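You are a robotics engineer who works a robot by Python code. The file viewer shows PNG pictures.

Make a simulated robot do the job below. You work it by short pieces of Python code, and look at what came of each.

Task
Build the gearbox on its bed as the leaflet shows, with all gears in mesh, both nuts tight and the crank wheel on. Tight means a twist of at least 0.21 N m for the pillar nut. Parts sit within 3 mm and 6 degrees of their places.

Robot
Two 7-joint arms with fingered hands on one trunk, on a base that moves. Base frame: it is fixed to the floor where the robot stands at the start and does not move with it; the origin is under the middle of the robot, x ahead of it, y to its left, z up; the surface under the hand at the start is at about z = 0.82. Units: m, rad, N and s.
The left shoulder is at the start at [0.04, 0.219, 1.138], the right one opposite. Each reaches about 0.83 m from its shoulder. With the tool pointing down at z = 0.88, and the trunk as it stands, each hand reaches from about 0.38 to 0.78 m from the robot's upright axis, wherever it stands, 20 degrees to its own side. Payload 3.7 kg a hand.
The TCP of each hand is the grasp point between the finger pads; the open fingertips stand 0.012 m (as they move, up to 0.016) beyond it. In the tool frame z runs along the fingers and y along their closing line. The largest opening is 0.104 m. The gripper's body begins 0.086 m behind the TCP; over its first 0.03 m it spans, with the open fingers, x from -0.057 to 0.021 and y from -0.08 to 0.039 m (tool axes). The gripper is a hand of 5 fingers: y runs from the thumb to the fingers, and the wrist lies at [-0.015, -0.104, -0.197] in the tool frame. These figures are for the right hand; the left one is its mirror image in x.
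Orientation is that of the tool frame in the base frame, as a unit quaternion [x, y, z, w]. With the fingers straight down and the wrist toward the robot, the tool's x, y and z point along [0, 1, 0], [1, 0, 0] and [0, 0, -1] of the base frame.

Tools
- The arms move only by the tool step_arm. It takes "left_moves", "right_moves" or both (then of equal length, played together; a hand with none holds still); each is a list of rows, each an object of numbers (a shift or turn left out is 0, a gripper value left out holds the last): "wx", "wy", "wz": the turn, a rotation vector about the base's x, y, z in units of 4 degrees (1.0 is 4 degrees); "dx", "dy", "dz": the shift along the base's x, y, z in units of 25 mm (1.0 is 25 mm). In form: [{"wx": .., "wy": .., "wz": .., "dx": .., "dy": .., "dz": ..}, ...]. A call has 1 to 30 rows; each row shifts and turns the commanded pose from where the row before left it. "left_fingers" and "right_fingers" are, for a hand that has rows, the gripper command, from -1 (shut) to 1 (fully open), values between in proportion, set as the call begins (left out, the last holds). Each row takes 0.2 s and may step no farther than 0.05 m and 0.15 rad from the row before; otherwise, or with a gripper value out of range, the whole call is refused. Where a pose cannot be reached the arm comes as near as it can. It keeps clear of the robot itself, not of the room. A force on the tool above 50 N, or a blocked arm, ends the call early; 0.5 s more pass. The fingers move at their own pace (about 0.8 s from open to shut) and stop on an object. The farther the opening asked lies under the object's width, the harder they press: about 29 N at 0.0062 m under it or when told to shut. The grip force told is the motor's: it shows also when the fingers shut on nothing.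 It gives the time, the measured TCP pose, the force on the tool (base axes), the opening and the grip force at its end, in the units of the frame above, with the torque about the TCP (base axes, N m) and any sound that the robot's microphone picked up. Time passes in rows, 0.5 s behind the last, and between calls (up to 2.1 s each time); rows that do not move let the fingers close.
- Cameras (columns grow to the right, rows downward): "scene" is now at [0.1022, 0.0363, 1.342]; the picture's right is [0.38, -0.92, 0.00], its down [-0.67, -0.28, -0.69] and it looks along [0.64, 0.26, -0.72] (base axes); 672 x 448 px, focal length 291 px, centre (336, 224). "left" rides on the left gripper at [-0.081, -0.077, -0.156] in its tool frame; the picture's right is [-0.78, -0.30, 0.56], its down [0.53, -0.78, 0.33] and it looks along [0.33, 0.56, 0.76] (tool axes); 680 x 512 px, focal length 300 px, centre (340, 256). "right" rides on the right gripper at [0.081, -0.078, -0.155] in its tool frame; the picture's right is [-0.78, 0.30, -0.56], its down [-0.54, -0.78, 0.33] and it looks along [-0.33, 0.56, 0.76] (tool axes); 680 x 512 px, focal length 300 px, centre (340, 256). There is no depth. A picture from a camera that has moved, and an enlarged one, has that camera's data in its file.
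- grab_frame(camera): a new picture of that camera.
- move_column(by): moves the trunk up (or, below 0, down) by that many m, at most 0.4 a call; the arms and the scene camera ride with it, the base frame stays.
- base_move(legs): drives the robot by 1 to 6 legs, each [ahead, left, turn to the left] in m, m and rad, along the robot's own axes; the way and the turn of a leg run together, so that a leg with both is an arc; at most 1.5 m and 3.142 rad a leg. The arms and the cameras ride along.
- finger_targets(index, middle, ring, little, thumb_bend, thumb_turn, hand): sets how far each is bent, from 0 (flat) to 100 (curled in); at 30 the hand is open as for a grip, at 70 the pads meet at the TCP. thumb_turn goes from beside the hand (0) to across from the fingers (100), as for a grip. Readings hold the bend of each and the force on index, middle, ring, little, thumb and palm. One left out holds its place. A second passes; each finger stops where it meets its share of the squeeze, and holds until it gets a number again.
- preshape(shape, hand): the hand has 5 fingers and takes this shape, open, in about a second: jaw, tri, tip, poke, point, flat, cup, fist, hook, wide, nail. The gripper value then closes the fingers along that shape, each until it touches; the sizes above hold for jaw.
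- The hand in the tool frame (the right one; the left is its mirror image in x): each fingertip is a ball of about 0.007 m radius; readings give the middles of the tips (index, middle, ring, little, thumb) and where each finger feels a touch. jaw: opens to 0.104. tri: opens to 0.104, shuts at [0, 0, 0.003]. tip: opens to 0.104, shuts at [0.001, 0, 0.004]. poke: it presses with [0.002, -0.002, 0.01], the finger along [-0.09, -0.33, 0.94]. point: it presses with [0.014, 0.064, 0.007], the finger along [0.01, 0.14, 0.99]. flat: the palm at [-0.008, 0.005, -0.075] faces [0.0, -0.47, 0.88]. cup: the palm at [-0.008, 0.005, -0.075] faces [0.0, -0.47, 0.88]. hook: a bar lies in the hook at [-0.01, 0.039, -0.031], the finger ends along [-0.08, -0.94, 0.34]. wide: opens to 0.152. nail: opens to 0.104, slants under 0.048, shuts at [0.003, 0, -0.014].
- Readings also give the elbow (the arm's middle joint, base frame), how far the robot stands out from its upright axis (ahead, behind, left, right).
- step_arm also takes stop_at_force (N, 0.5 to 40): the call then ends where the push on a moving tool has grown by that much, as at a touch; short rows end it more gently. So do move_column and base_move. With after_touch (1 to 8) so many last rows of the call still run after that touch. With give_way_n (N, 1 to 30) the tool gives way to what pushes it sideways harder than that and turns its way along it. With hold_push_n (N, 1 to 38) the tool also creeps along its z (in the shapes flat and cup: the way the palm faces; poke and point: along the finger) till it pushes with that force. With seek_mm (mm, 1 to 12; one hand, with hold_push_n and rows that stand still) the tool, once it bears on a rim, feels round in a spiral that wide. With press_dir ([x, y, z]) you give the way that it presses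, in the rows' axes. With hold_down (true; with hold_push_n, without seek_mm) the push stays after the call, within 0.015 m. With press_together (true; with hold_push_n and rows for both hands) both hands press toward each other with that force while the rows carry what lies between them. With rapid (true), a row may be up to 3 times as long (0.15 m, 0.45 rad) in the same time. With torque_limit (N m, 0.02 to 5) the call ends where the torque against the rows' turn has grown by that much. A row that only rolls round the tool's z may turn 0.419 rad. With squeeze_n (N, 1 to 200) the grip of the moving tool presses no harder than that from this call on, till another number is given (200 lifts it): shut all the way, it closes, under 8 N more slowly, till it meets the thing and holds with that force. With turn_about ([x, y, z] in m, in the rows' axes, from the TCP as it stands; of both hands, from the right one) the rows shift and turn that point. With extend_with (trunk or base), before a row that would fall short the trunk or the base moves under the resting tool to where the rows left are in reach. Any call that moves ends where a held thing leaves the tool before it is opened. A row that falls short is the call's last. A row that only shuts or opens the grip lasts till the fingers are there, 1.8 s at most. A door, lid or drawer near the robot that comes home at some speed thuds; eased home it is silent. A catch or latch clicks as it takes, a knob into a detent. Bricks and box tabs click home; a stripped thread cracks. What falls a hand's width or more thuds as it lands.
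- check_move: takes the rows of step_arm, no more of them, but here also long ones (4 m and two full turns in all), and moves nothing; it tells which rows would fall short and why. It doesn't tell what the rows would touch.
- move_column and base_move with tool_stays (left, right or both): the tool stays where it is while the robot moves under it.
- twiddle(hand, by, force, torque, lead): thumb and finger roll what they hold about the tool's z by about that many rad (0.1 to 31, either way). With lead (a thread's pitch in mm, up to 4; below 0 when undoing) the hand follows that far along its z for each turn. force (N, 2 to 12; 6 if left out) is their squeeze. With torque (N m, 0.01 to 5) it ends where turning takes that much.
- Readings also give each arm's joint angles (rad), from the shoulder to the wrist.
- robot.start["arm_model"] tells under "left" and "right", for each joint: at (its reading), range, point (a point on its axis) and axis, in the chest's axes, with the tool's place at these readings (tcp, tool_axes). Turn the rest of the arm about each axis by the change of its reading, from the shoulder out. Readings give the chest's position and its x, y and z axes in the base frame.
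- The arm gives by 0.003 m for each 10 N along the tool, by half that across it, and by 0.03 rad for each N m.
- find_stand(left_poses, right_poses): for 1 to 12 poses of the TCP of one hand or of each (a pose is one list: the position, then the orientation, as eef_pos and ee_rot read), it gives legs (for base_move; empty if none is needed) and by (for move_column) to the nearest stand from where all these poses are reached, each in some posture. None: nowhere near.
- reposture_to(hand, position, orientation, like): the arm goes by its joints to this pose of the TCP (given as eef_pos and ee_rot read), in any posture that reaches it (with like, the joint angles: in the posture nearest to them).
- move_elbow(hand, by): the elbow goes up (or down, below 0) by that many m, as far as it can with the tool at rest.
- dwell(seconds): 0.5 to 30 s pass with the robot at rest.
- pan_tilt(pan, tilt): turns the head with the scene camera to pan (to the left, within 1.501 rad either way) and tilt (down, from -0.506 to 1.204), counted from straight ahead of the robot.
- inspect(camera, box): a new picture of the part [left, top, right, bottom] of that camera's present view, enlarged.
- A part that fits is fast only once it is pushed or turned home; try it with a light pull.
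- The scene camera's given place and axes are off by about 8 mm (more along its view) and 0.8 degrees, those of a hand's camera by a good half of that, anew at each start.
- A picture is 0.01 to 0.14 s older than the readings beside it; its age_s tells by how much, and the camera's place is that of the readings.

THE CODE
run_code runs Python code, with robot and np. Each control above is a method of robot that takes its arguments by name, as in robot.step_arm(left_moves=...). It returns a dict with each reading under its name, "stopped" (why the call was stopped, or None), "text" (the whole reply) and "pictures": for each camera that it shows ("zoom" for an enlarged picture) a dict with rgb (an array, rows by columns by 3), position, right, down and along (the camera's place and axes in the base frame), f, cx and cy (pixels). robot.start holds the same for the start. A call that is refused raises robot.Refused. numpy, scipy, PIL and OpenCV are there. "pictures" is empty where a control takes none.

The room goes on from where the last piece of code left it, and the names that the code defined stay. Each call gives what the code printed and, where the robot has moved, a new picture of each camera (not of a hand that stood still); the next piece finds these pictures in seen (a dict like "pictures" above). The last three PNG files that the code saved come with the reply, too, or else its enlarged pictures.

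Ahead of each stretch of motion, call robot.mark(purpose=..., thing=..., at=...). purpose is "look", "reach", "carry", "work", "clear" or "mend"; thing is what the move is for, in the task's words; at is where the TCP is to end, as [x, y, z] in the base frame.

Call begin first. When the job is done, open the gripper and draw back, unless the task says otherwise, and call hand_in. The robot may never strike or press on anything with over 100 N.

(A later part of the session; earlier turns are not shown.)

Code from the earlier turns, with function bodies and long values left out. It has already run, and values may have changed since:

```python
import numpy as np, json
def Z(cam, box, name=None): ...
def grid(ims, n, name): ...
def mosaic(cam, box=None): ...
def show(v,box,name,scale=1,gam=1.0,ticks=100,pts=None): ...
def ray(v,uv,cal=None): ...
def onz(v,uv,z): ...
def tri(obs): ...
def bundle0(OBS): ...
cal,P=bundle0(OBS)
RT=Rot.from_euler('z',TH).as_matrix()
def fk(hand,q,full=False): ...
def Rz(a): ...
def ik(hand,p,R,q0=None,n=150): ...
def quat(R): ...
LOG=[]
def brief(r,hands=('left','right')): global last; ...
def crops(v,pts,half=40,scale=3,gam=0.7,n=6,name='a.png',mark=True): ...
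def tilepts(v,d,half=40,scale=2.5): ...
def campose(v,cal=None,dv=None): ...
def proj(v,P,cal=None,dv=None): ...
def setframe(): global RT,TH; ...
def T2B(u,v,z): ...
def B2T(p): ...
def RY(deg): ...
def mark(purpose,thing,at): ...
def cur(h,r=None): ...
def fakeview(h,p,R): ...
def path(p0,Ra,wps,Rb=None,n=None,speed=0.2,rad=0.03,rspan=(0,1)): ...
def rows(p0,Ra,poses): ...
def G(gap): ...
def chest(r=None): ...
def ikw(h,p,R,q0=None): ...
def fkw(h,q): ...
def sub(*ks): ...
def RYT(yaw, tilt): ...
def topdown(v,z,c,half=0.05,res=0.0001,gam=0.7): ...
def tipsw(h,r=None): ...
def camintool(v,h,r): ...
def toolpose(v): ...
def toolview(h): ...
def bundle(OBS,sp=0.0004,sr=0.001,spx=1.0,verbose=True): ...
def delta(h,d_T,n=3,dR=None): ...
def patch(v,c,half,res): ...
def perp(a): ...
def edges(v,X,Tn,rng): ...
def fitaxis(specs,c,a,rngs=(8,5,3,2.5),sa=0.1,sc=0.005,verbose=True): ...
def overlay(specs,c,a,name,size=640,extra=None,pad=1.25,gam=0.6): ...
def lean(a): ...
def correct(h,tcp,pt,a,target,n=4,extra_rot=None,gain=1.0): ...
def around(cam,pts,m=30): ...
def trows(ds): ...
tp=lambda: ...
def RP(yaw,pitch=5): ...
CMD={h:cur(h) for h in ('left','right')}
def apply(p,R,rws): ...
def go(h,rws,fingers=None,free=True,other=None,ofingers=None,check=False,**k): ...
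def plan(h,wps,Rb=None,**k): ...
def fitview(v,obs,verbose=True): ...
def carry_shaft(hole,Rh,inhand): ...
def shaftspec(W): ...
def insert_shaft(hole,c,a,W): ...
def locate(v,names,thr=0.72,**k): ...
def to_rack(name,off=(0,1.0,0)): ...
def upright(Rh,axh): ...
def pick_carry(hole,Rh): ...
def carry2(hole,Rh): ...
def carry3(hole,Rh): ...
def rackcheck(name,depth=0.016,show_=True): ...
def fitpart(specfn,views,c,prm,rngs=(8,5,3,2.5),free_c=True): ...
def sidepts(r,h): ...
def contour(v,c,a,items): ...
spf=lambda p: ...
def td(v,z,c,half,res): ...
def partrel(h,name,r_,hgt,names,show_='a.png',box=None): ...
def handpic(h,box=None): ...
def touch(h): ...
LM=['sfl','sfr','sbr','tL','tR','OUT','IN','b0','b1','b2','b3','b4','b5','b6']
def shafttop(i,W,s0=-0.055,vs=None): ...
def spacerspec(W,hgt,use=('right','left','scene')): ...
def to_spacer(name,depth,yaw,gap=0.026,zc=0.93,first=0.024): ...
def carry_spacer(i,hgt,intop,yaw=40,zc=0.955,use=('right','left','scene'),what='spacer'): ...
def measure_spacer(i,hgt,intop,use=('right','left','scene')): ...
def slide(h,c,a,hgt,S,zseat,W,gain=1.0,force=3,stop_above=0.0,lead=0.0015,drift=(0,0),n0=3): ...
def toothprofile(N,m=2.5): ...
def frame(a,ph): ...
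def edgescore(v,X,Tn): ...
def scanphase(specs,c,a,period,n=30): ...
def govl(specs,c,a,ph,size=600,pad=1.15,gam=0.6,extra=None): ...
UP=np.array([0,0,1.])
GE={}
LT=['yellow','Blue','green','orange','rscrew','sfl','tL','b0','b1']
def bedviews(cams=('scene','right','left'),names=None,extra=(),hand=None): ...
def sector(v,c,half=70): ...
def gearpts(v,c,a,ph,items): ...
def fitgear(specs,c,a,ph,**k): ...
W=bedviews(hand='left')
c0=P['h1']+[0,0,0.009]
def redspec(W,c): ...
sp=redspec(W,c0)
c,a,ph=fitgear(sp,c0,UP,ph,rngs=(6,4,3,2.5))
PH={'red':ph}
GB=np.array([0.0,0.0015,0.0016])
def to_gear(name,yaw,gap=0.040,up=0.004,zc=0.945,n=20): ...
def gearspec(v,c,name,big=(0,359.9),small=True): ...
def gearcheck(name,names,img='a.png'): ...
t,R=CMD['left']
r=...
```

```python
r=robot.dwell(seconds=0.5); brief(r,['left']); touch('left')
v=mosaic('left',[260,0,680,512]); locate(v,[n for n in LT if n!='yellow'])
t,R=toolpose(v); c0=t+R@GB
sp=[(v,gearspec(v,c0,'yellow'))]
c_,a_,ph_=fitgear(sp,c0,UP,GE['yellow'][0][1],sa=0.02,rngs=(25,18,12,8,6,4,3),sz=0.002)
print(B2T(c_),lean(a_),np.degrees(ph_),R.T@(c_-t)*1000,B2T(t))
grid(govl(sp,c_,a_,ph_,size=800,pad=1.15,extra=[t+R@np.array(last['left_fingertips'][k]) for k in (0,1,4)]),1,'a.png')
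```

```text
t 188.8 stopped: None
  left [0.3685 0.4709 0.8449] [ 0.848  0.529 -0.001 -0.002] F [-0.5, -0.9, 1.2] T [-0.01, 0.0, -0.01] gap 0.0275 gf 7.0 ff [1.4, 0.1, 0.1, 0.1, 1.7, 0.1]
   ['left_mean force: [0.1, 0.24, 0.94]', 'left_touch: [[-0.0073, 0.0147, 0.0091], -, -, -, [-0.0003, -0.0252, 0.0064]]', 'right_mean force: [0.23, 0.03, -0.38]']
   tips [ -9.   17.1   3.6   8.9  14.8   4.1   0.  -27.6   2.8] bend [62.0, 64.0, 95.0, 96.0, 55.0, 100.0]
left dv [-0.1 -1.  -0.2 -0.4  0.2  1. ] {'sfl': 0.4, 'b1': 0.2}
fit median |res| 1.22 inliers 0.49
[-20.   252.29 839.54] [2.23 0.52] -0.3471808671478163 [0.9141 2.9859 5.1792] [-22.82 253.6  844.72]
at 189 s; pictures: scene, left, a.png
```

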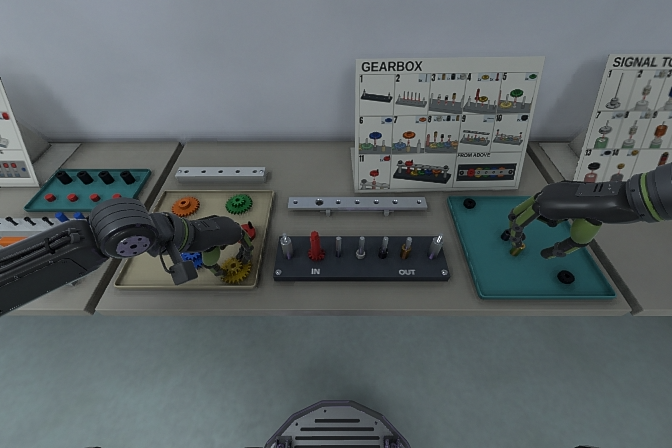

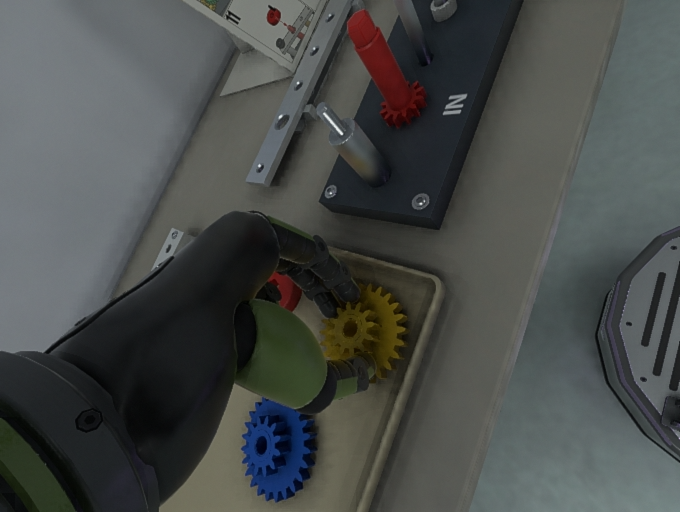

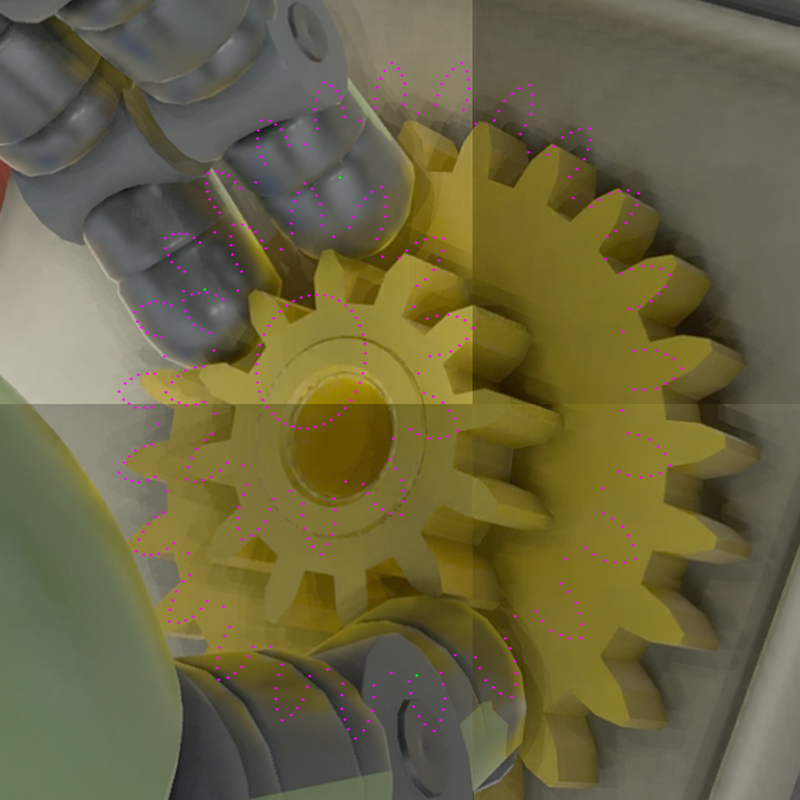

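```python
r=robot.dwell(seconds=0.5); brief(r,['left']); touch('left')
v=mosaic('left',[260,0,680,512]); locate(v,[n for n in LT if n!='yellow'])
t,R=toolpose(v); c0=t+R@np.array([0,-0.0045,0.003]); c0[2]=0.8416
sp=[(v,gearspec(v,c0,'yellow'))]
ph0=scanphase(sp,c0,UP,np.radians(30))
c_,a_,ph_=fitgear(sp,c0,UP,ph0,sa=0.02,rngs=(12,8,6,4,3),sz=0.002)
print(B2T(c_),lean(a_),np.degrees(ph_),R.T@(c_-t)*1000,B2T(t))
grid(govl(sp,c_,a_,ph_,size=800,pad=1.15,extra=[t+R@np.array(last['left_fingertips'][k]) for k in (0,1,4)]),1,'a.png')
for L in LOG[-60:]:
    for h in ('left','right'):
        if L.get(h+'_grasp_force',0)>3 and h=='left': print(L['clock'],h,L[h+'_grasp_force'],L[h+'_finger forces'],L[h+'_finger_gap'])
```

```text
t 189.3 stopped: None
  left [0.3686 0.4707 0.8451] [ 0.848  0.529 -0.001 -0.002] F [0.6, -1.5, 0.5] T [-0.05, 0.0, 0.0] gap 0.0246 gf 7.0 ff [5.1, 3.1, 0.0, 0.0, 7.7, 0.0]
   ['left_mean force: [0.3, 0.12, 1.17]', 'left_touch: [[-0.0069, 0.0126, 0.0053], [0.0076, 0.0094, 0.0045], -, -, [-0.0001, -0.0216, 0.0036]]', 'right_mean force: [0.06, -0.14, -0.27]']
   tips [ -9.3  16.    4.3   9.8  13.7   4.2   0.2 -26.2   2.9] bend [62.0, 65.0, 98.0, 99.0, 56.0, 100.0]
left dv [-0.1 -1.  -0.2 -0.4  0.2  1. ] {'sfl': 0.4, 'b1': 0.2}
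fit median |res| 0.54 inliers 0.78
[-26.07 256.67 841.69] [ 0.44 -0.74] 29.396193126499014 [ 0.1996 -4.5743  3.2729] [-22.82 253.44 844.95]
23.7 left 5.9 [14.0, 0.0, 0.0, 0.1, 13.6, 0.0] 0.0018
25.1 left 6.7 [7.6, 0.0, 0.0, 0.0, 6.8, 0.0] 0.001
30.6 left 6.5 [7.4, 0.0, 0.1, 0.1, 6.9, 0.0] 0.0006
32.1 left 6.1 [7.4, 0.0, 0.0, 0.1, 6.9, 0.0] 0.0006
34.6 left 6.1 [7.7, 0.1, 0.0, 0.0, 7.1, 0.0] 0.0035
35.8 left 14.2 [14.3, 0.1, 0.0, 0.0, 12.3, 0.0] 0.0014
46.9 left 12.1 [9.9, 0.0, 0.1, 0.0, 10.0, 0.1] 0.0081
48.1 left 11.7 [9.8, 0.1, 0.0, 0.0, 10.0, 0.1] 0.0073
53.2 left 11.9 [9.6, 0.1, 0.0, 0.0, 9.7, 0.0] 0.0073
55.6 left 11.8 [9.1, 0.0, 0.0, 0.1, 9.2, 0.1] 0.0067
62.4 left 5.4 [7.5, 0.0, 0.0, 0.1, 9.0, 0.0] 0.0045
64.1 left 10.6 [0.0, 0.0, 0.1, 0.0, 0.1, 0.0] 0.0001
68.3 left 4.9 [5.0, 0.1, 0.0, 0.0, 4.7, 0.0] 0.0045
69.7 left 7.0 [6.8, 0.0, 0.1, 0.0, 7.0, 0.0] 0.004
74.8 left 7.1 [6.7, 0.0, 0.0, 0.0, 6.8, 0.0] 0.004
77.2 left 7.0 [6.9, 0.0, 0.0, 0.1, 6.8, 0.0] 0.004
84.8 left 6.5 [6.7, 0.0, 0.1, 0.1, 6.7, 0.0] 0.0051
90.2 left 7.2 [7.1, 0.0, 0.0, 0.1, 7.1, 0.0] 0.0039
92.8 left 7.1 [7.5, 0.0, 0.0, 0.1, 7.4, 0.1] 0.0032
100.9 left 6.8 [6.7, 0.1, 0.1, 0.0, 6.9, 0.0] 0.0036
106.2 left 6.8 [7.1, 0.0, 0.0, 0.0, 7.0, 0.0] 0.0037
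109.2 left 7.2 [7.8, 0.1, 0.0, 0.0, 7.8, 0.0] 0.0042
110.1 left 6.7 [7.7, 0.0, 0.1, 0.0, 7.6, 0.0] 0.0042
170.9 left 7.0 [2.8, 2.8, 0.0, 0.0, 4.8, 0.0] 0.0129
176.2 left 7.6 [3.1, 3.4, 0.1, 0.0, 5.0, 0.1] 0.0117
177.2 left 6.9 [3.0, 3.5, 0.0, 0.0, 5.0, 0.0] 0.0117
181.5 left 7.7 [3.5, 3.5, 0.1, 0.1, 5.5, 0.0] 0.0129
188.8 left 7.0 [1.4, 0.1, 0.1, 0.1, 1.7, 0.1] 0.0275
189.3 left 7.0 [5.1, 3.1, 0.0, 0.0, 7.7, 0.0] 0.0246
at 189 s; pictures: scene, a.png
```

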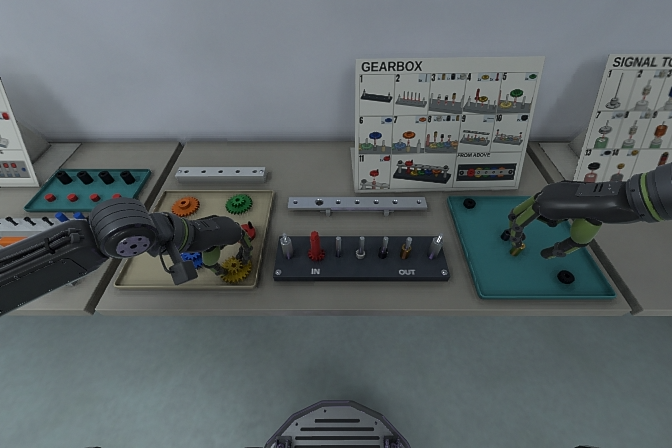

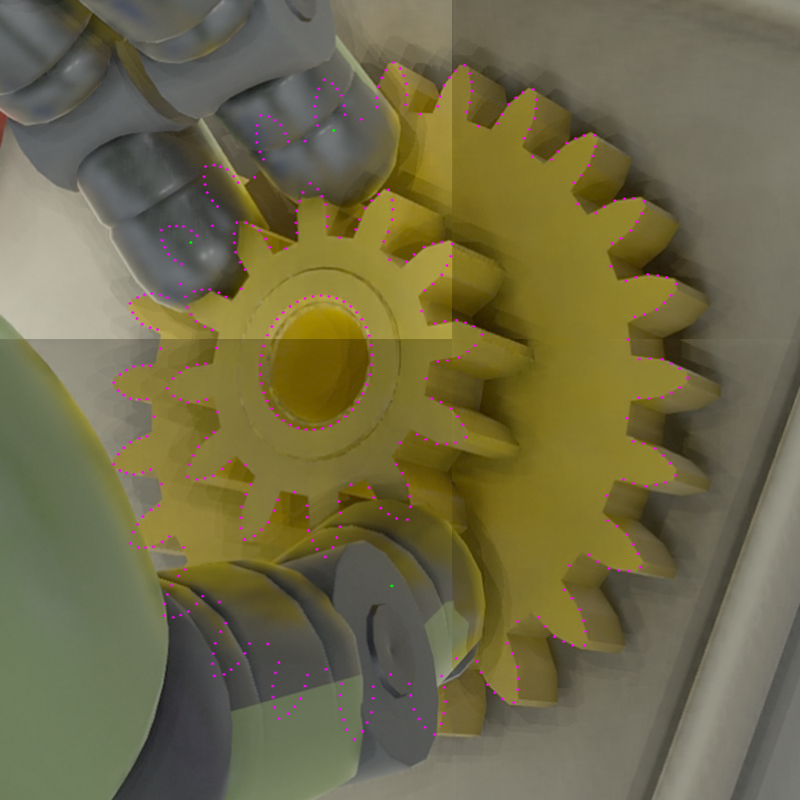

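```python
def yaw_of(R):
    y=RT.T@R[:,1]; return np.degrees(np.arctan2(y[1],y[0]))
def wrap(x,p): return (x+p/2)%p-p/2
IH={}
IH['top']=R.T@(c_-t); IH['dph']=np.degrees(ph_)-yaw_of(R); IH['ax']=R.T@a_
print(yaw_of(R),yaw_of(CMD['left'][1]),IH)
def carry_gear(name,i,phase,yaw0,zc=0.957,n=20):
    t,R=CMD['left']; S_=P['S%d'%i]
    yaw=yaw0+wrap(phase-(yaw0+IH['dph']),15); Rh=RY(yaw)
    hov=S_+[0,0,0.007+0.020]-Rh@IH['top']
    print('yaw',yaw,'hover',B2T(hov))
    mark('carry','%s gear onto shaft %d'%(name.lower(),i),hov)
    p1=[(t+[0,0,z],R) for z in (0.002,0.007)]
    p2=path(p1[-1][0],R,[np.r_[t[:2],zc],np.r_[hov[:2],zc],hov],Rh,n=n,rad=0.03,rspan=(0.15,0.85))
    r=go('left',rows(t,R,p1+p2),check=True); touch('left')
    if r['stopped']: raise RuntimeError('stopped')
def measure_gear(name,i,use=('left','right','scene'),size=620):
    W=bedviews(names=LM,extra=[P['S%d'%i]+[0,0,0.05]],hand='left')
    t,R=toolpose(W['left']); c0=t+R@IH['top']; ph0=np.radians(yaw_of(R)+IH['dph'])
    sp=[]
    for k in use:
        v=W[k]
        if k=='left': it=gearspec(v,c0,name)
        else: it=[('teeth',24,-0.0106,np.radians(7.5),sector(v,c0,85))]+([('teeth',12,0,0,sector(v,c0,85))] if name!='orange' else [])
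        sp.append((v,it))
    c,a,ph=fitgear(sp,c0,R@IH['ax'],ph0,sa=0.03,rngs=(9,6,4,3,2.5))
    print('top',B2T(c),'bottom',B2T(c-a*0.02),'lean',lean(a),'phase',np.degrees(ph),'shaft',B2T(P['S%d'%i]),'inhand',R.T@(c-t)*1000,'yaw',yaw_of(R))
    grid(govl(sp,c,a,ph,size=size,pad=1.3,extra=[P['S%d'%i]]),len(sp),'a.png'); return c,a,ph,W
carry_gear('yellow',2,-np.degrees(PH['red'])/2,-44)
c,a,ph,W=measure_gear('yellow',2)
```

```text
-42.22795061399492 -42.314292602728436 {'top': array([ 0.0002, -0.0046,  0.0033]), 'dph': np.float64(71.62414374049393), 'ax': array([-0.0028,  0.0117, -0.9999])}
yaw -43.457235213036235 hover [  3.22  42.21 928.2 ]
t 194.7 stopped: None
  left [0.453  0.2754 0.9293] [0.855 0.519 0.    0.   ] F [-0.2, -0.1, -0.6] T [-0.02, -0.01, -0.02] gap 0.024 gf 6.9 ff [3.9, 3.7, 0.0, 0.1, 7.6, 0.0]
   ['left_touch: [[-0.0057, 0.0113, 0.0032], [0.0073, 0.0097, 0.0031], -, -, [0.0, -0.0217, 0.0025]]', "left joints allow a turn about the tool's z of: [3.316, -2.443]"]
   meas-cmd [ 1.2 -1.   1.1] [-0. -0. -2.]
   tips [ -9.3  16.    4.3   9.3  13.    3.4   0.2 -26.2   2.9] bend [63.0, 66.0, 100.0, 100.0, 56.0, 100.0]
scene dv [ 0.1  0.   0.3  0.   0.1 -0. ] {'sfl': 0.1, 'sfr': 0.1, 'tL': 0.4, 'tR': 0.2, 'OUT': 0.0, 'IN': 0.1, 'b4': 0.3, 'b5': 0.1, 'b6': 0.1}
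right dv [ 1.  -0.5  1.1  0.5  0.3  0.1] {'sfl': 0.1, 'sfr': 0.0, 'sbr': 0.3, 'tR': 0.2, 'OUT': 0.2, 'IN': 0.2, 'b0': 0.3}
left dv [ 2.   2.3 -0.6 -0.4 -1.4  0.3] {'sbr': 0.7, 'tL': 0.7, 'tR': 0.5, 'OUT': 0.7, 'IN': 0.1, 'b4': 0.7, 'b5': 0.6, 'b6': 0.9}
fit median |res| 0.43 inliers 0.83
top [  0.4   45.38 925.81] bottom [  0.93  45.5  905.81] lean [-1.5  -0.35] phase 28.803724761189933 shaft [  0.04  45.5  897.93] inhand [-0.0395 -5.4053  2.9043] yaw -43.68700371189426
at 195 s; pictures: scene, left, a.png
```

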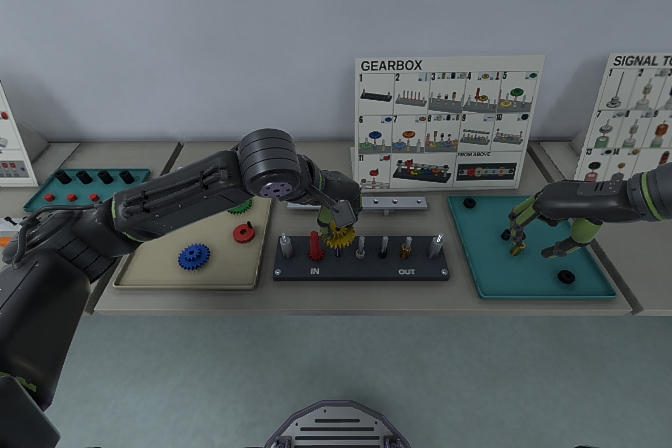

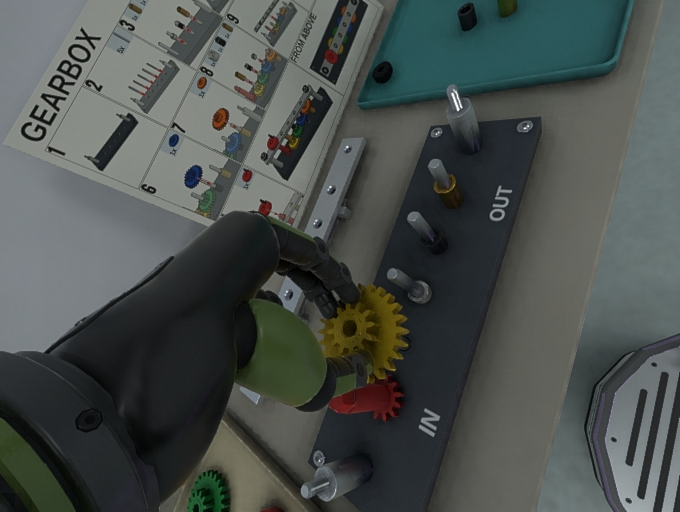

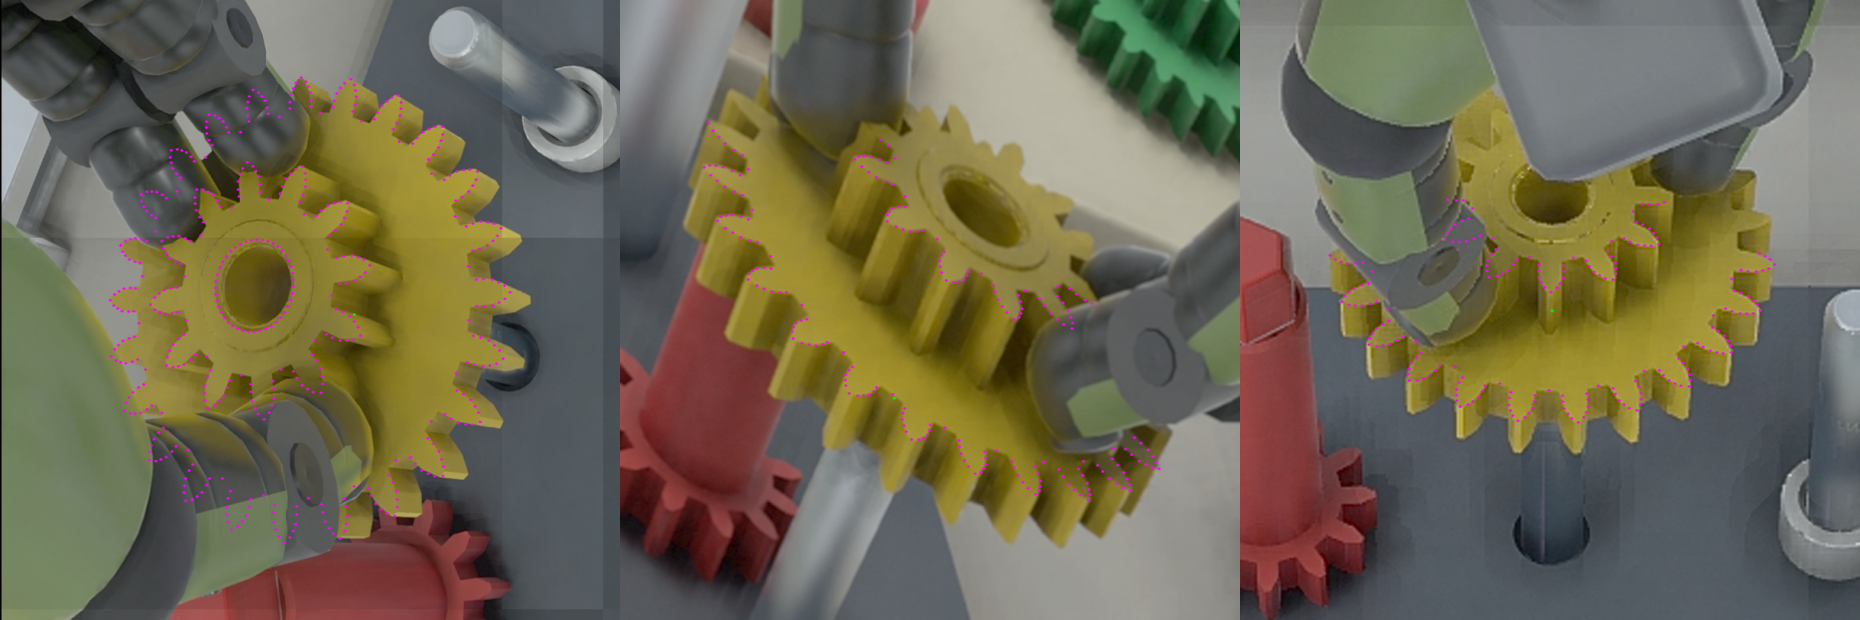

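```python
def slide_gear(name,i,c,a,ph,W,phase,zseat,force=3,lead=0.0015,gain=1.0,stop_above=0.0,drift=(0,0)):
    S_=P['S%d'%i]; tcp=toolpose(W['left'])[0]; bot=c-a*0.020
    dph=0 if phase is None else wrap(phase-np.degrees(ph),15); print('turn',dph)
    z0=min(bot[2],S_[2]+lead)
    rws,dR=correct('left',tcp,bot,a,np.r_[S_[:2],z0],n=3,gain=gain,extra_rot=Rz(np.radians(dph)))
    D=(z0-zseat-stop_above)*1000
    n=int(np.ceil(D/4.5))+2; w=np.minimum(1,np.minimum(np.arange(n)+1.2,n-np.arange(n))/3); w/=w.sum()
    rws+=trows([(x*drift[0],x*drift[1],-x*D) for x in w])
    mark('carry','%s gear down shaft %d'%(name.lower(),i),apply(*CMD['left'],rws)[0])
    r=go('left',rws,free=False,stop_at_force=force); touch('left'); print(B2T(cur('left')[0])); return r
r=slide_gear('yellow',2,c,a,ph,W,-np.degrees(PH['red'])/2,0.8379)
c,a,ph,W=measure_gear('yellow',2)
```

```text
turn -0.6368162337322332
t 198.8 stopped: None
  left [0.4521 0.2765 0.8612] [ 0.857  0.516 -0.014 -0.001] F [1.4, -0.8, -0.1] T [0.0, -0.01, 0.03] gap 0.024 gf 6.8 ff [5.1, 5.1, 0.1, 0.1, 7.3, 0.1]
   ['left_touch: [[-0.0055, 0.0119, 0.0044], [0.0062, 0.0104, 0.0035], -, -, [-0.0004, -0.0203, 0.0034]]', "left joints allow a turn about the tool's z of: [3.316, -2.443]"]
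   meas-cmd [0.5 0.6 0.5] [1. 1. 3.]
   tips [ -9.3  16.    4.3   9.1  13.5   3.6   0.2 -26.2   2.9] bend [63.0, 65.0, 100.0, 100.0, 56.0, 100.0]
[  3.87  42.48 861.2 ]
scene dv [ 0.1 -0.   0.4 -0.   0.1 -0. ] {'sfl': 0.1, 'sfr': 0.1, 'tL': 0.7, 'tR': 0.1, 'OUT': 0.1, 'IN': 0.1, 'b3': 0.2, 'b4': 0.1, 'b5': 0.0, 'b6': 0.1}
right dv [ 1.1 -0.5  1.3  0.6  0.4 -0. ] {'sfl': 0.1, 'sfr': 0.2, 'sbr': 0.2, 'tR': 0.2, 'OUT': 0.2, 'IN': 0.1, 'b0': 0.3}
left dv [ 1.3 -0.2 -2.5 -0.6 -1.7  0.9] {'sbr': 1.0, 'OUT': 0.6, 'IN': 0.6, 'b4': 0.9, 'b5': 0.2, 'b6': 0.5}
fit median |res| 0.42 inliers 0.85
top [  0.01  46.06 858.19] bottom [ -0.55  45.98 838.2 ] lean [1.59 0.22] phase 29.791276099568677 shaft [  0.04  45.5  897.93] inhand [ 0.0517 -4.4228  2.8462] yaw -44.08708090344635
at 199 s; pictures: scene, left, a.png
```

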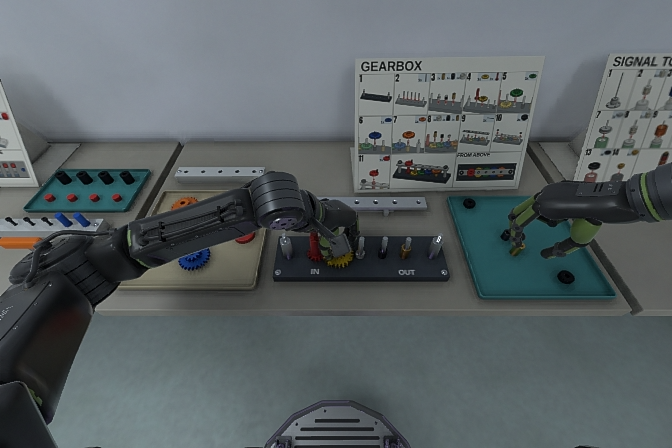

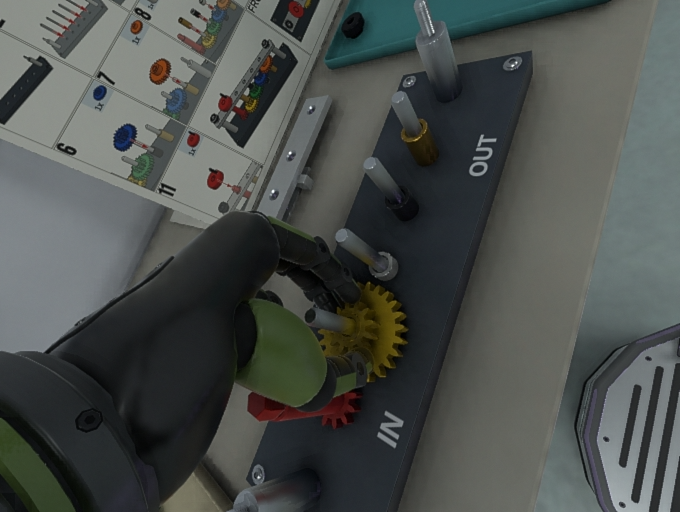

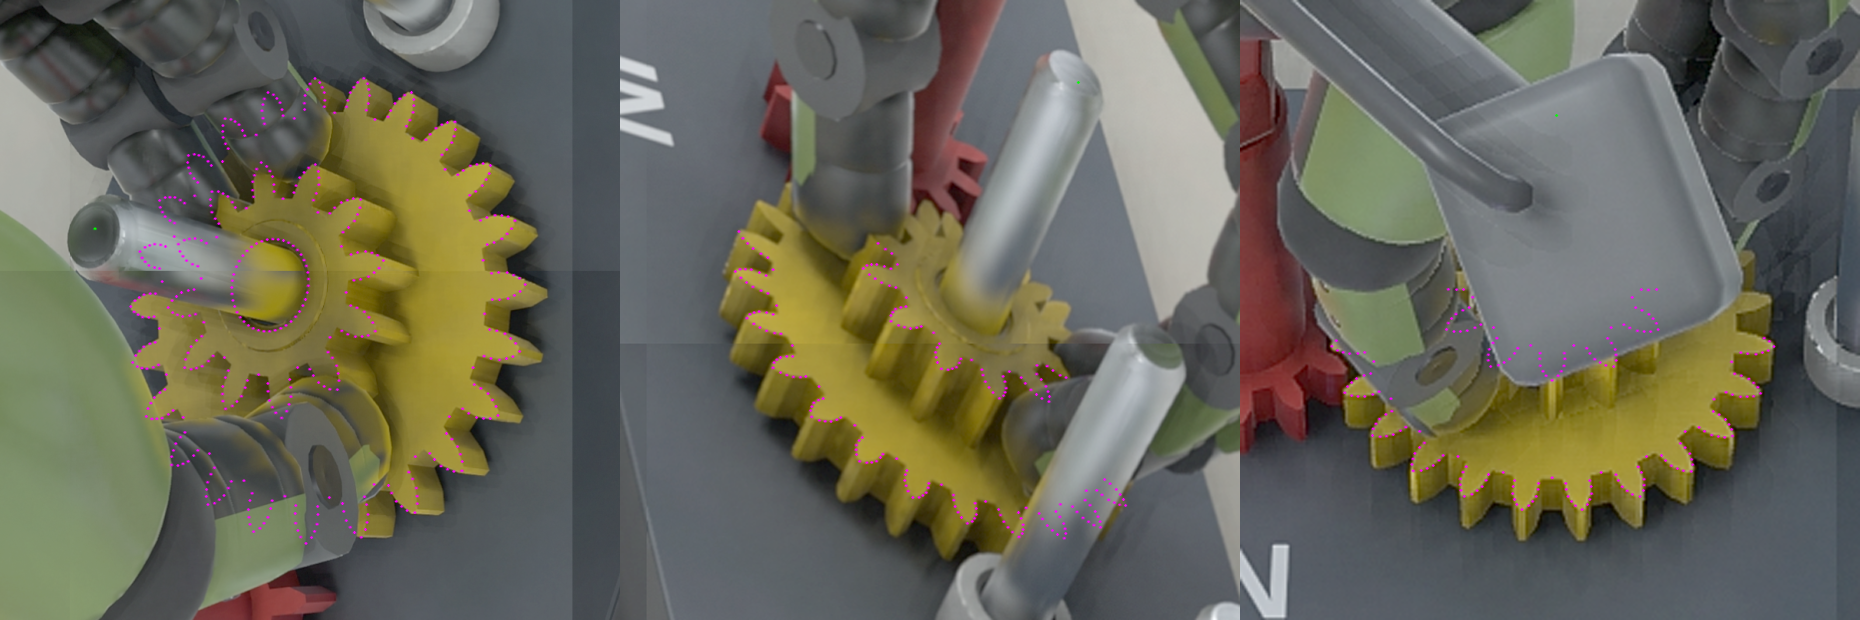

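```python
def to_gear(name,yaw,gap=0.040,up=0.004,zc=0.945,n=20,off=-0.003):
    t,R=CMD['left']; Rg=RY(yaw); top=GE[name][0][0]; tg=top-Rg@GB
    mark('reach',name.lower()+' gear',tg)
    t1=t+R[:,1]*off*np.array([1,1,0])
    p1=[(t,R),(t+(t1-t)*0.6,R),(t1+[0,0,0.003],R)]
    p2=path(p1[-1][0],R,[np.r_[t1[:2],zc],np.r_[tg[:2],zc],tg+[0,0,up]],Rg,n=n,rad=0.025,rspan=(0.2,0.85))
    r=go('left',rows(t,R,p1+p2),fingers=G(gap),check=True); touch('left')
GB=np.array([0,0.0,0.0021])
LT=[n for n in LT if n!='yellow']
print(B2T(GE['green'][0][0]),np.degrees(GE['green'][0][1]))
to_gear('green',-31.5)
d=gearcheck('green',LT)
```

```text
[156.02 288.68 841.6 ] 13.454530107551157
t 204.4 stopped: None
  left [0.5309 0.5573 0.8469] [ 0.795  0.607 -0.001  0.001] F [0.3, -1.0, -0.6] T [0.01, 0.03, 0.0] gap 0.0401 gf 0.1 ff [0.0, 0.2, 0.0, 0.0, 0.0, 0.0]
   ["left joints allow a turn about the tool's z of: [1.222, -2.618]"]
   meas-cmd [ 1.4  1.7 -0.8] [-3.  1.  2.]
   tips [ -8.3  26.9   3.8   9.1  27.4   3.5  -0.4 -27.8   3.2] bend [55.0, 55.0, 95.0, 96.0, 55.0, 100.0]
left dv [-0.1 -0.  -1.4 -1.8  1.5  3.8] {'b0': 3.9, 'b1': 1.7}
fit median |res| 1.02 inliers 0.56
[156.45 288.46 839.74] was [156.02 288.68 841.6 ] phase 17.083498136599076 corr [ 1.1894 -2.7063 -8.2024] tcp [155.26 291.17 850.05]
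at 204 s; pictures: scene, left, a.png
```

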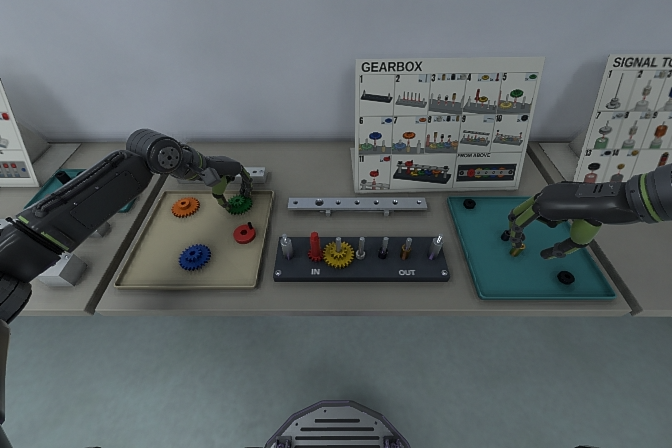

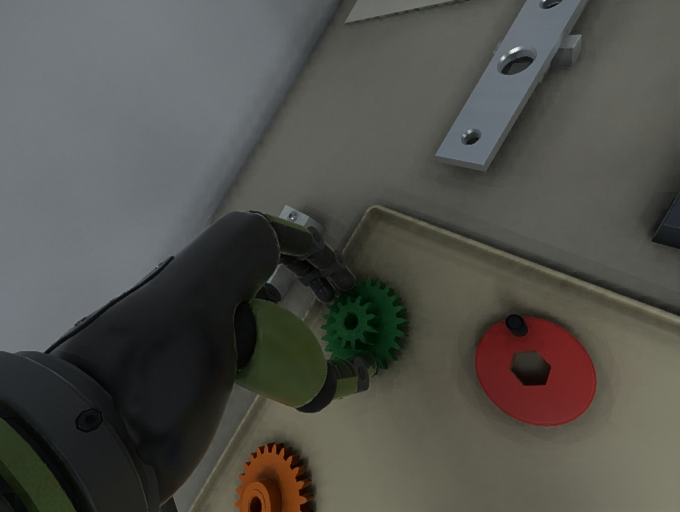

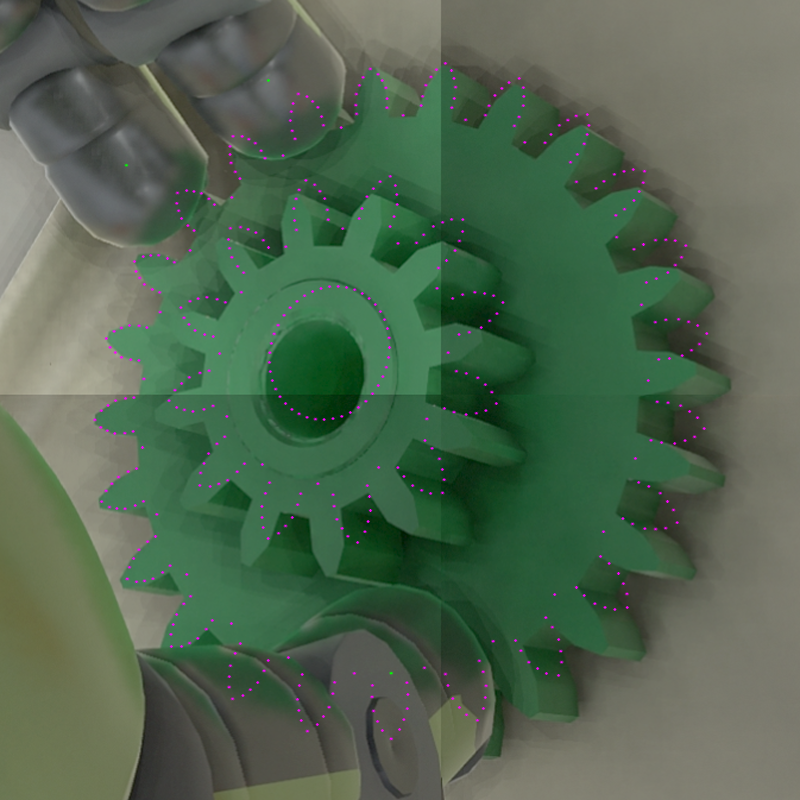

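```python
def gearcheck(name,img='a.png',c0=None):
    v=mosaic('left',[290,240,440,410]); v['dv']=np.zeros(6)
    t,R=toolpose(v); c00,ph0=GE[name][0]; c0=c00 if c0 is None else c0
    best=None
    for dx in (-2,0,2):
        for dy in (-2,0,2):
            cc=c0+RT@np.array([dx,dy,0])/1000; sp=[(v,gearspec(v,cc,name))]
            c_,a_,ph_=fitgear(sp,cc,UP,ph0,sa=0.002,rngs=(8,5,3),sz=0.003,verbose=False)
            s=edgescore(v,*gearpts(v,c_,a_,ph_,sp[0][1]))
            if best is None or s>best[0]: best=(s,c_,a_,ph_)
    c_,a_,ph_=fitgear(sp,best[1],UP,best[3],sa=0.002,rngs=(4,3,2.5),sz=0.003)
    d=(c_-R@GB-t)@RT*1000; print(B2T(c_),'was',B2T(c00),'phase',np.degrees(ph_),'corr',d,'tcp',B2T(t),'rel',R.T@(c_-t)*1000,'yaw',yaw_of(R))
    IH['top']=R.T@(c_-t); IH['dph']=np.degrees(ph_)-yaw_of(R); IH['ax']=R.T@a_
    grid(govl(sp,c_,a_,ph_,size=800,pad=1.15,extra=[t+R@np.array(last['left_fingertips'][k]) for k in (0,1,4)]),1,img); return d
d=gearcheck('green')
```

```text
fit median |res| 0.42 inliers 0.88
[155.48 288.73 840.19] was [156.02 288.68 841.6 ] phase 13.401681835481924 corr [-1.0293 -0.6433 -3.9117] tcp [156.51 289.38 846.2 ] rel [-1.0751 -0.5338  6.0159] yaw -31.421588080987654
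at 204 s; pictures: a.png
```

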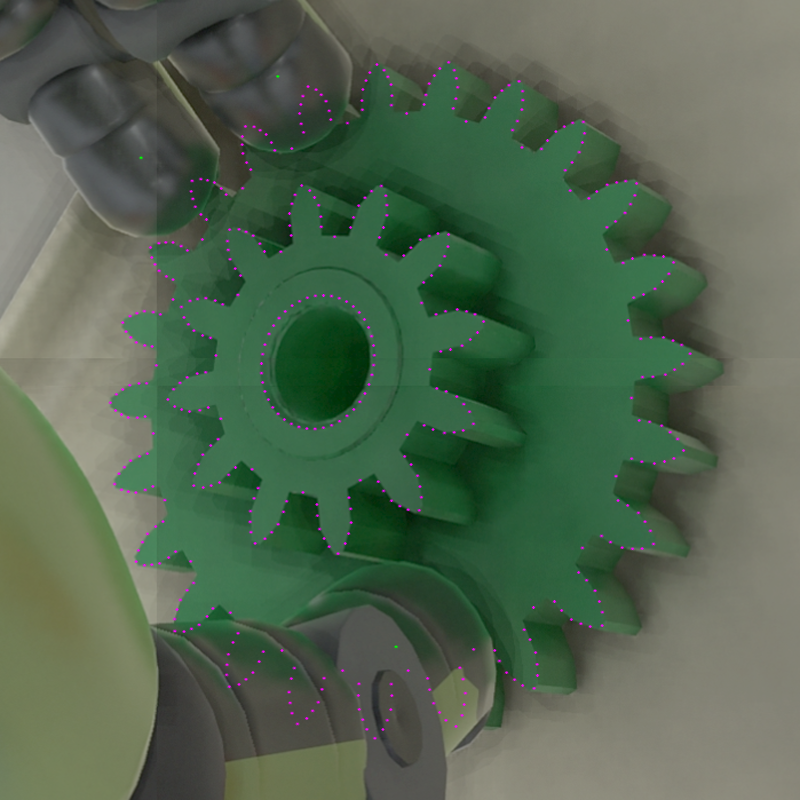

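```python
def grip_gear(name,d,nwait=7):
    t,R=CMD['left']; mark('reach',name.lower()+' gear',t+RT@d/1000)
    r=go('left',trows([tuple(d*0.6),tuple(d*0.4)]),free=False,stop_at_force=3); touch('left')
    if r['stopped']: raise RuntimeError
    r=go('left',[{}]*nwait,fingers=-1,squeeze_n=7,free=False); touch('left')
    t,R=cur('left'); tips=np.array(last['left_fingertips'])
    y=(tips[4][1]+tips[:2,1].mean())/2+0.0011
    return gearcheck(name,c0=t+R@np.array([0,y,GB[2]]))
d=grip_gear('green',d+[0,0,0.2])
```

```text
t 205.7 stopped: stopped in row 2 (left hand): the force on the tool changed by as much as was asked; the commanded pose now lies on the row's line, as far along as the tool got
  left [0.5305 0.5552 0.845 ] [ 0.795  0.607 -0.001  0.001] F [0.0, -0.1, 1.0] T [-0.05, 0.0, -0.01] gap 0.0403 gf 0.0 ff [0.0, 0.3, 0.0, 0.0, 0.3, 0.1]
   ['left_touch: [-, [0.0085, 0.0254, 0.0119], -, -, -]', "left joints allow a turn about the tool's z of: [1.222, -2.793]", "stopped in row 2 (left hand): the force on the tool changed by as much as was asked; the commanded pose now lies on the row's line, as far along as the tool got"]
   tips [ -8.3  26.9   3.8   9.1  27.4   3.5  -0.4 -27.8   3.2] bend [55.0, 55.0, 95.0, 96.0, 55.0, 100.0]
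Traceback (most recent call last):
  File "code108", line 10, in <module>
    d=grip_gear('green',d+[0,0,0.2])
  File "code108", line 5, in grip_gear
    if r['stopped']: raise RuntimeError
                     ^^^^^^^^^^^^^^^^^^
RuntimeError
at 206 s; pictures: scene
```

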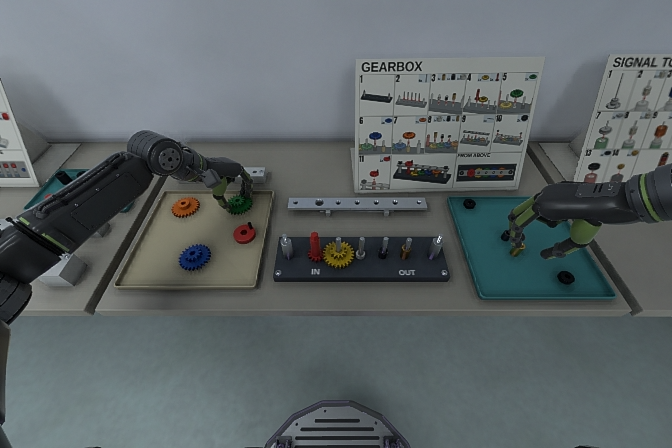

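```python
d=gearcheck('green'); print(B2T(CMD['left'][0]))
```

```text
fit median |res| 0.42 inliers 0.82
[156.   289.39 841.33] was [156.02 288.68 841.6 ] phase 13.41975221448728 corr [-0.1356 -0.4729 -1.2836] tcp [156.14 289.87 844.72] rel [-0.4708  0.1316  3.3848] yaw -31.396039856655655
[156.48 288.51 845.  ]
at 206 s; pictures: a.png
```

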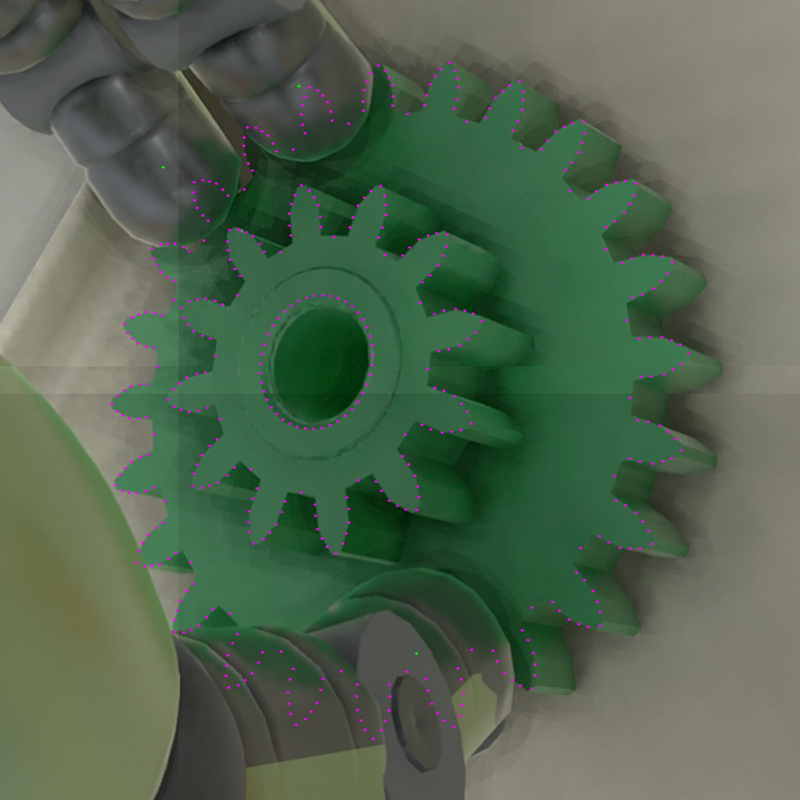

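```python
GB=np.array([0,0,0.004])
def close_gear(name,first=(0,0,0),nwait=7):
    r=go('left',trows([first])+[{}]*nwait,fingers=-1,squeeze_n=7,free=False); touch('left')
    t,R=cur('left'); tips=np.array(last['left_fingertips'])
    y=(tips[4][1]+tips[:2,1].mean())/2+0.0011
    return gearcheck(name,c0=t+R@np.array([0,y,GB[2]]))
d=close_gear('green',(0,0,0.7))
```

```text
t 207.6 stopped: None
  left [0.5315 0.5563 0.8458] [ 0.795  0.607 -0.001  0.001] F [0.2, 0.0, 0.2] T [-0.01, 0.0, -0.01] gap 0.0257 gf 7.2 ff [2.9, 3.9, 0.0, 0.0, 7.9, 0.0]
   ['left_mean force: [0.08, -0.1, 0.84]', 'left_touch: [[-0.0074, 0.0155, 0.0035], [0.008, 0.0127, 0.0033], -, -, [0.0009, -0.0188, 0.0044]]', 'right_mean force: [0.03, 0.2, 0.02]', "left joints allow a turn about the tool's z of: [1.222, -2.618]"]
   meas-cmd [1.3 0.8 0.1] [0. 0. 0.]
   tips [ -8.8  19.8   3.6   9.4  16.4   3.9   0.3 -23.7   3.1] bend [60.0, 62.0, 100.0, 100.0, 59.0, 100.0]
fit median |res| 0.47 inliers 0.82
[156.13 291.04 840.68] was [156.02 288.68 841.6 ] phase 11.054223044083868 corr [-1.1176  0.3297  0.5743] tcp [157.25 290.72 844.11] rel [-0.3023 -1.1257  3.4265] yaw -31.405988935890182
at 208 s; pictures: scene, left, a.png
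```

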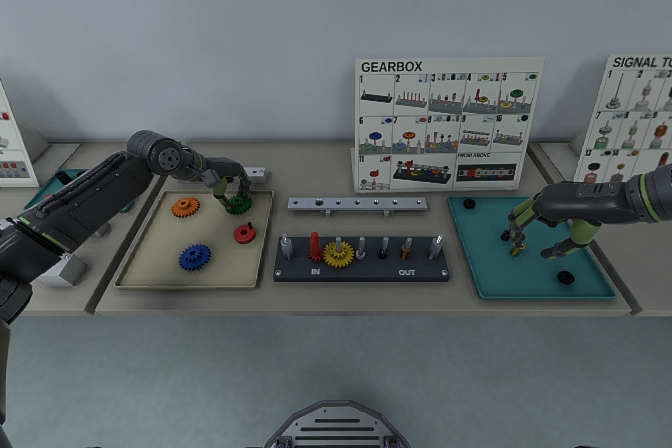

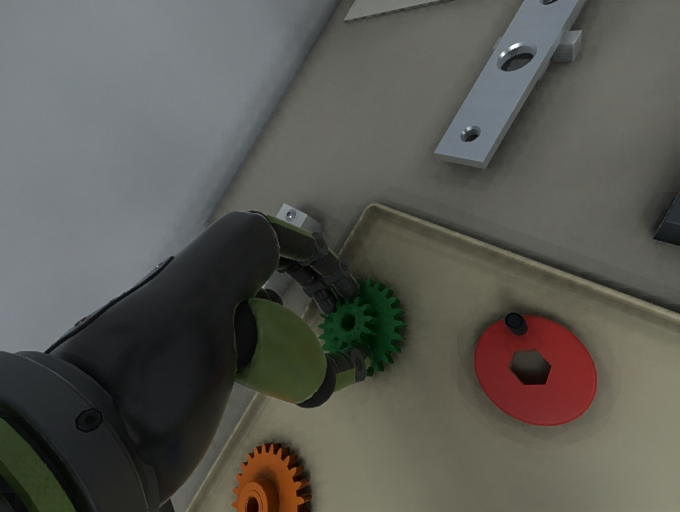

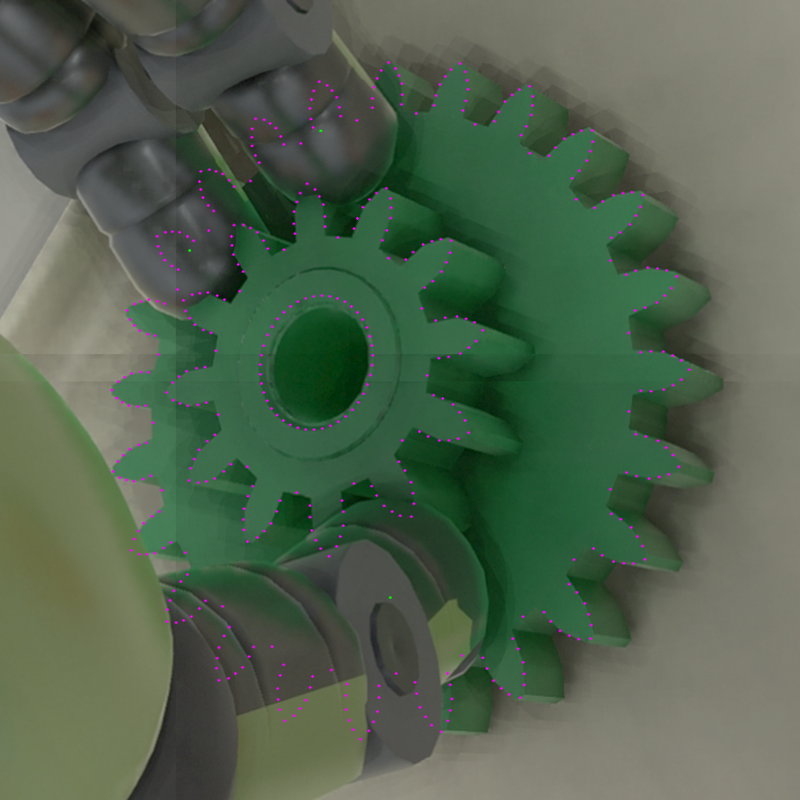

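```python
def seated(name,i,ztop,ph0,cams=('scene','right'),size=700):
    W=bedviews(cams=cams); c0=np.r_[P['S%d'%i][:2],ztop]
    sp=[(W[k],[('teeth',24,-0.0106,np.radians(7.5),sector(W[k],c0,80))]+([('teeth',12,0,0,sector(W[k],c0,120))] if name!='orange' else [])) for k in cams]
    c,a,ph=fitgear(sp,c0,UP,np.radians(ph0),sa=0.02,rngs=(6,4,3,2.5))
    print(name,B2T(c),lean(a),'phase',np.degrees(ph)); grid(govl(sp,c,a,ph,size=size,pad=1.5),len(sp),'a.png'); PH[name]=ph; return c,a,ph
_=seated('yellow',2,0.8579,-0.5)
```

```text
scene dv [ 0.1  0.   0.3 -0.1  0.1  0. ] {'sfl': 0.1, 'sfr': 0.1, 'tL': 0.5, 'tR': 0.2, 'OUT': 0.1, 'IN': 0.1, 'b0': 0.1, 'b1': 0.2, 'b2': 0.0, 'b3': 0.1, 'b4': 0.1, 'b5': 0.1, 'b6': 0.1}
right dv [ 1.  -0.5  1.1  0.5  0.3  0.1] {'sfl': 0.0, 'sfr': 0.1, 'sbr': 0.3, 'tR': 0.3, 'OUT': 0.1, 'IN': 0.1, 'b0': 0.2}
fit median |res| 0.14 inliers 0.99
yellow [ -0.08  45.51 857.82] [ 0.06 -0.02] phase -0.6677083433063713
at 208 s; pictures: a.png
```

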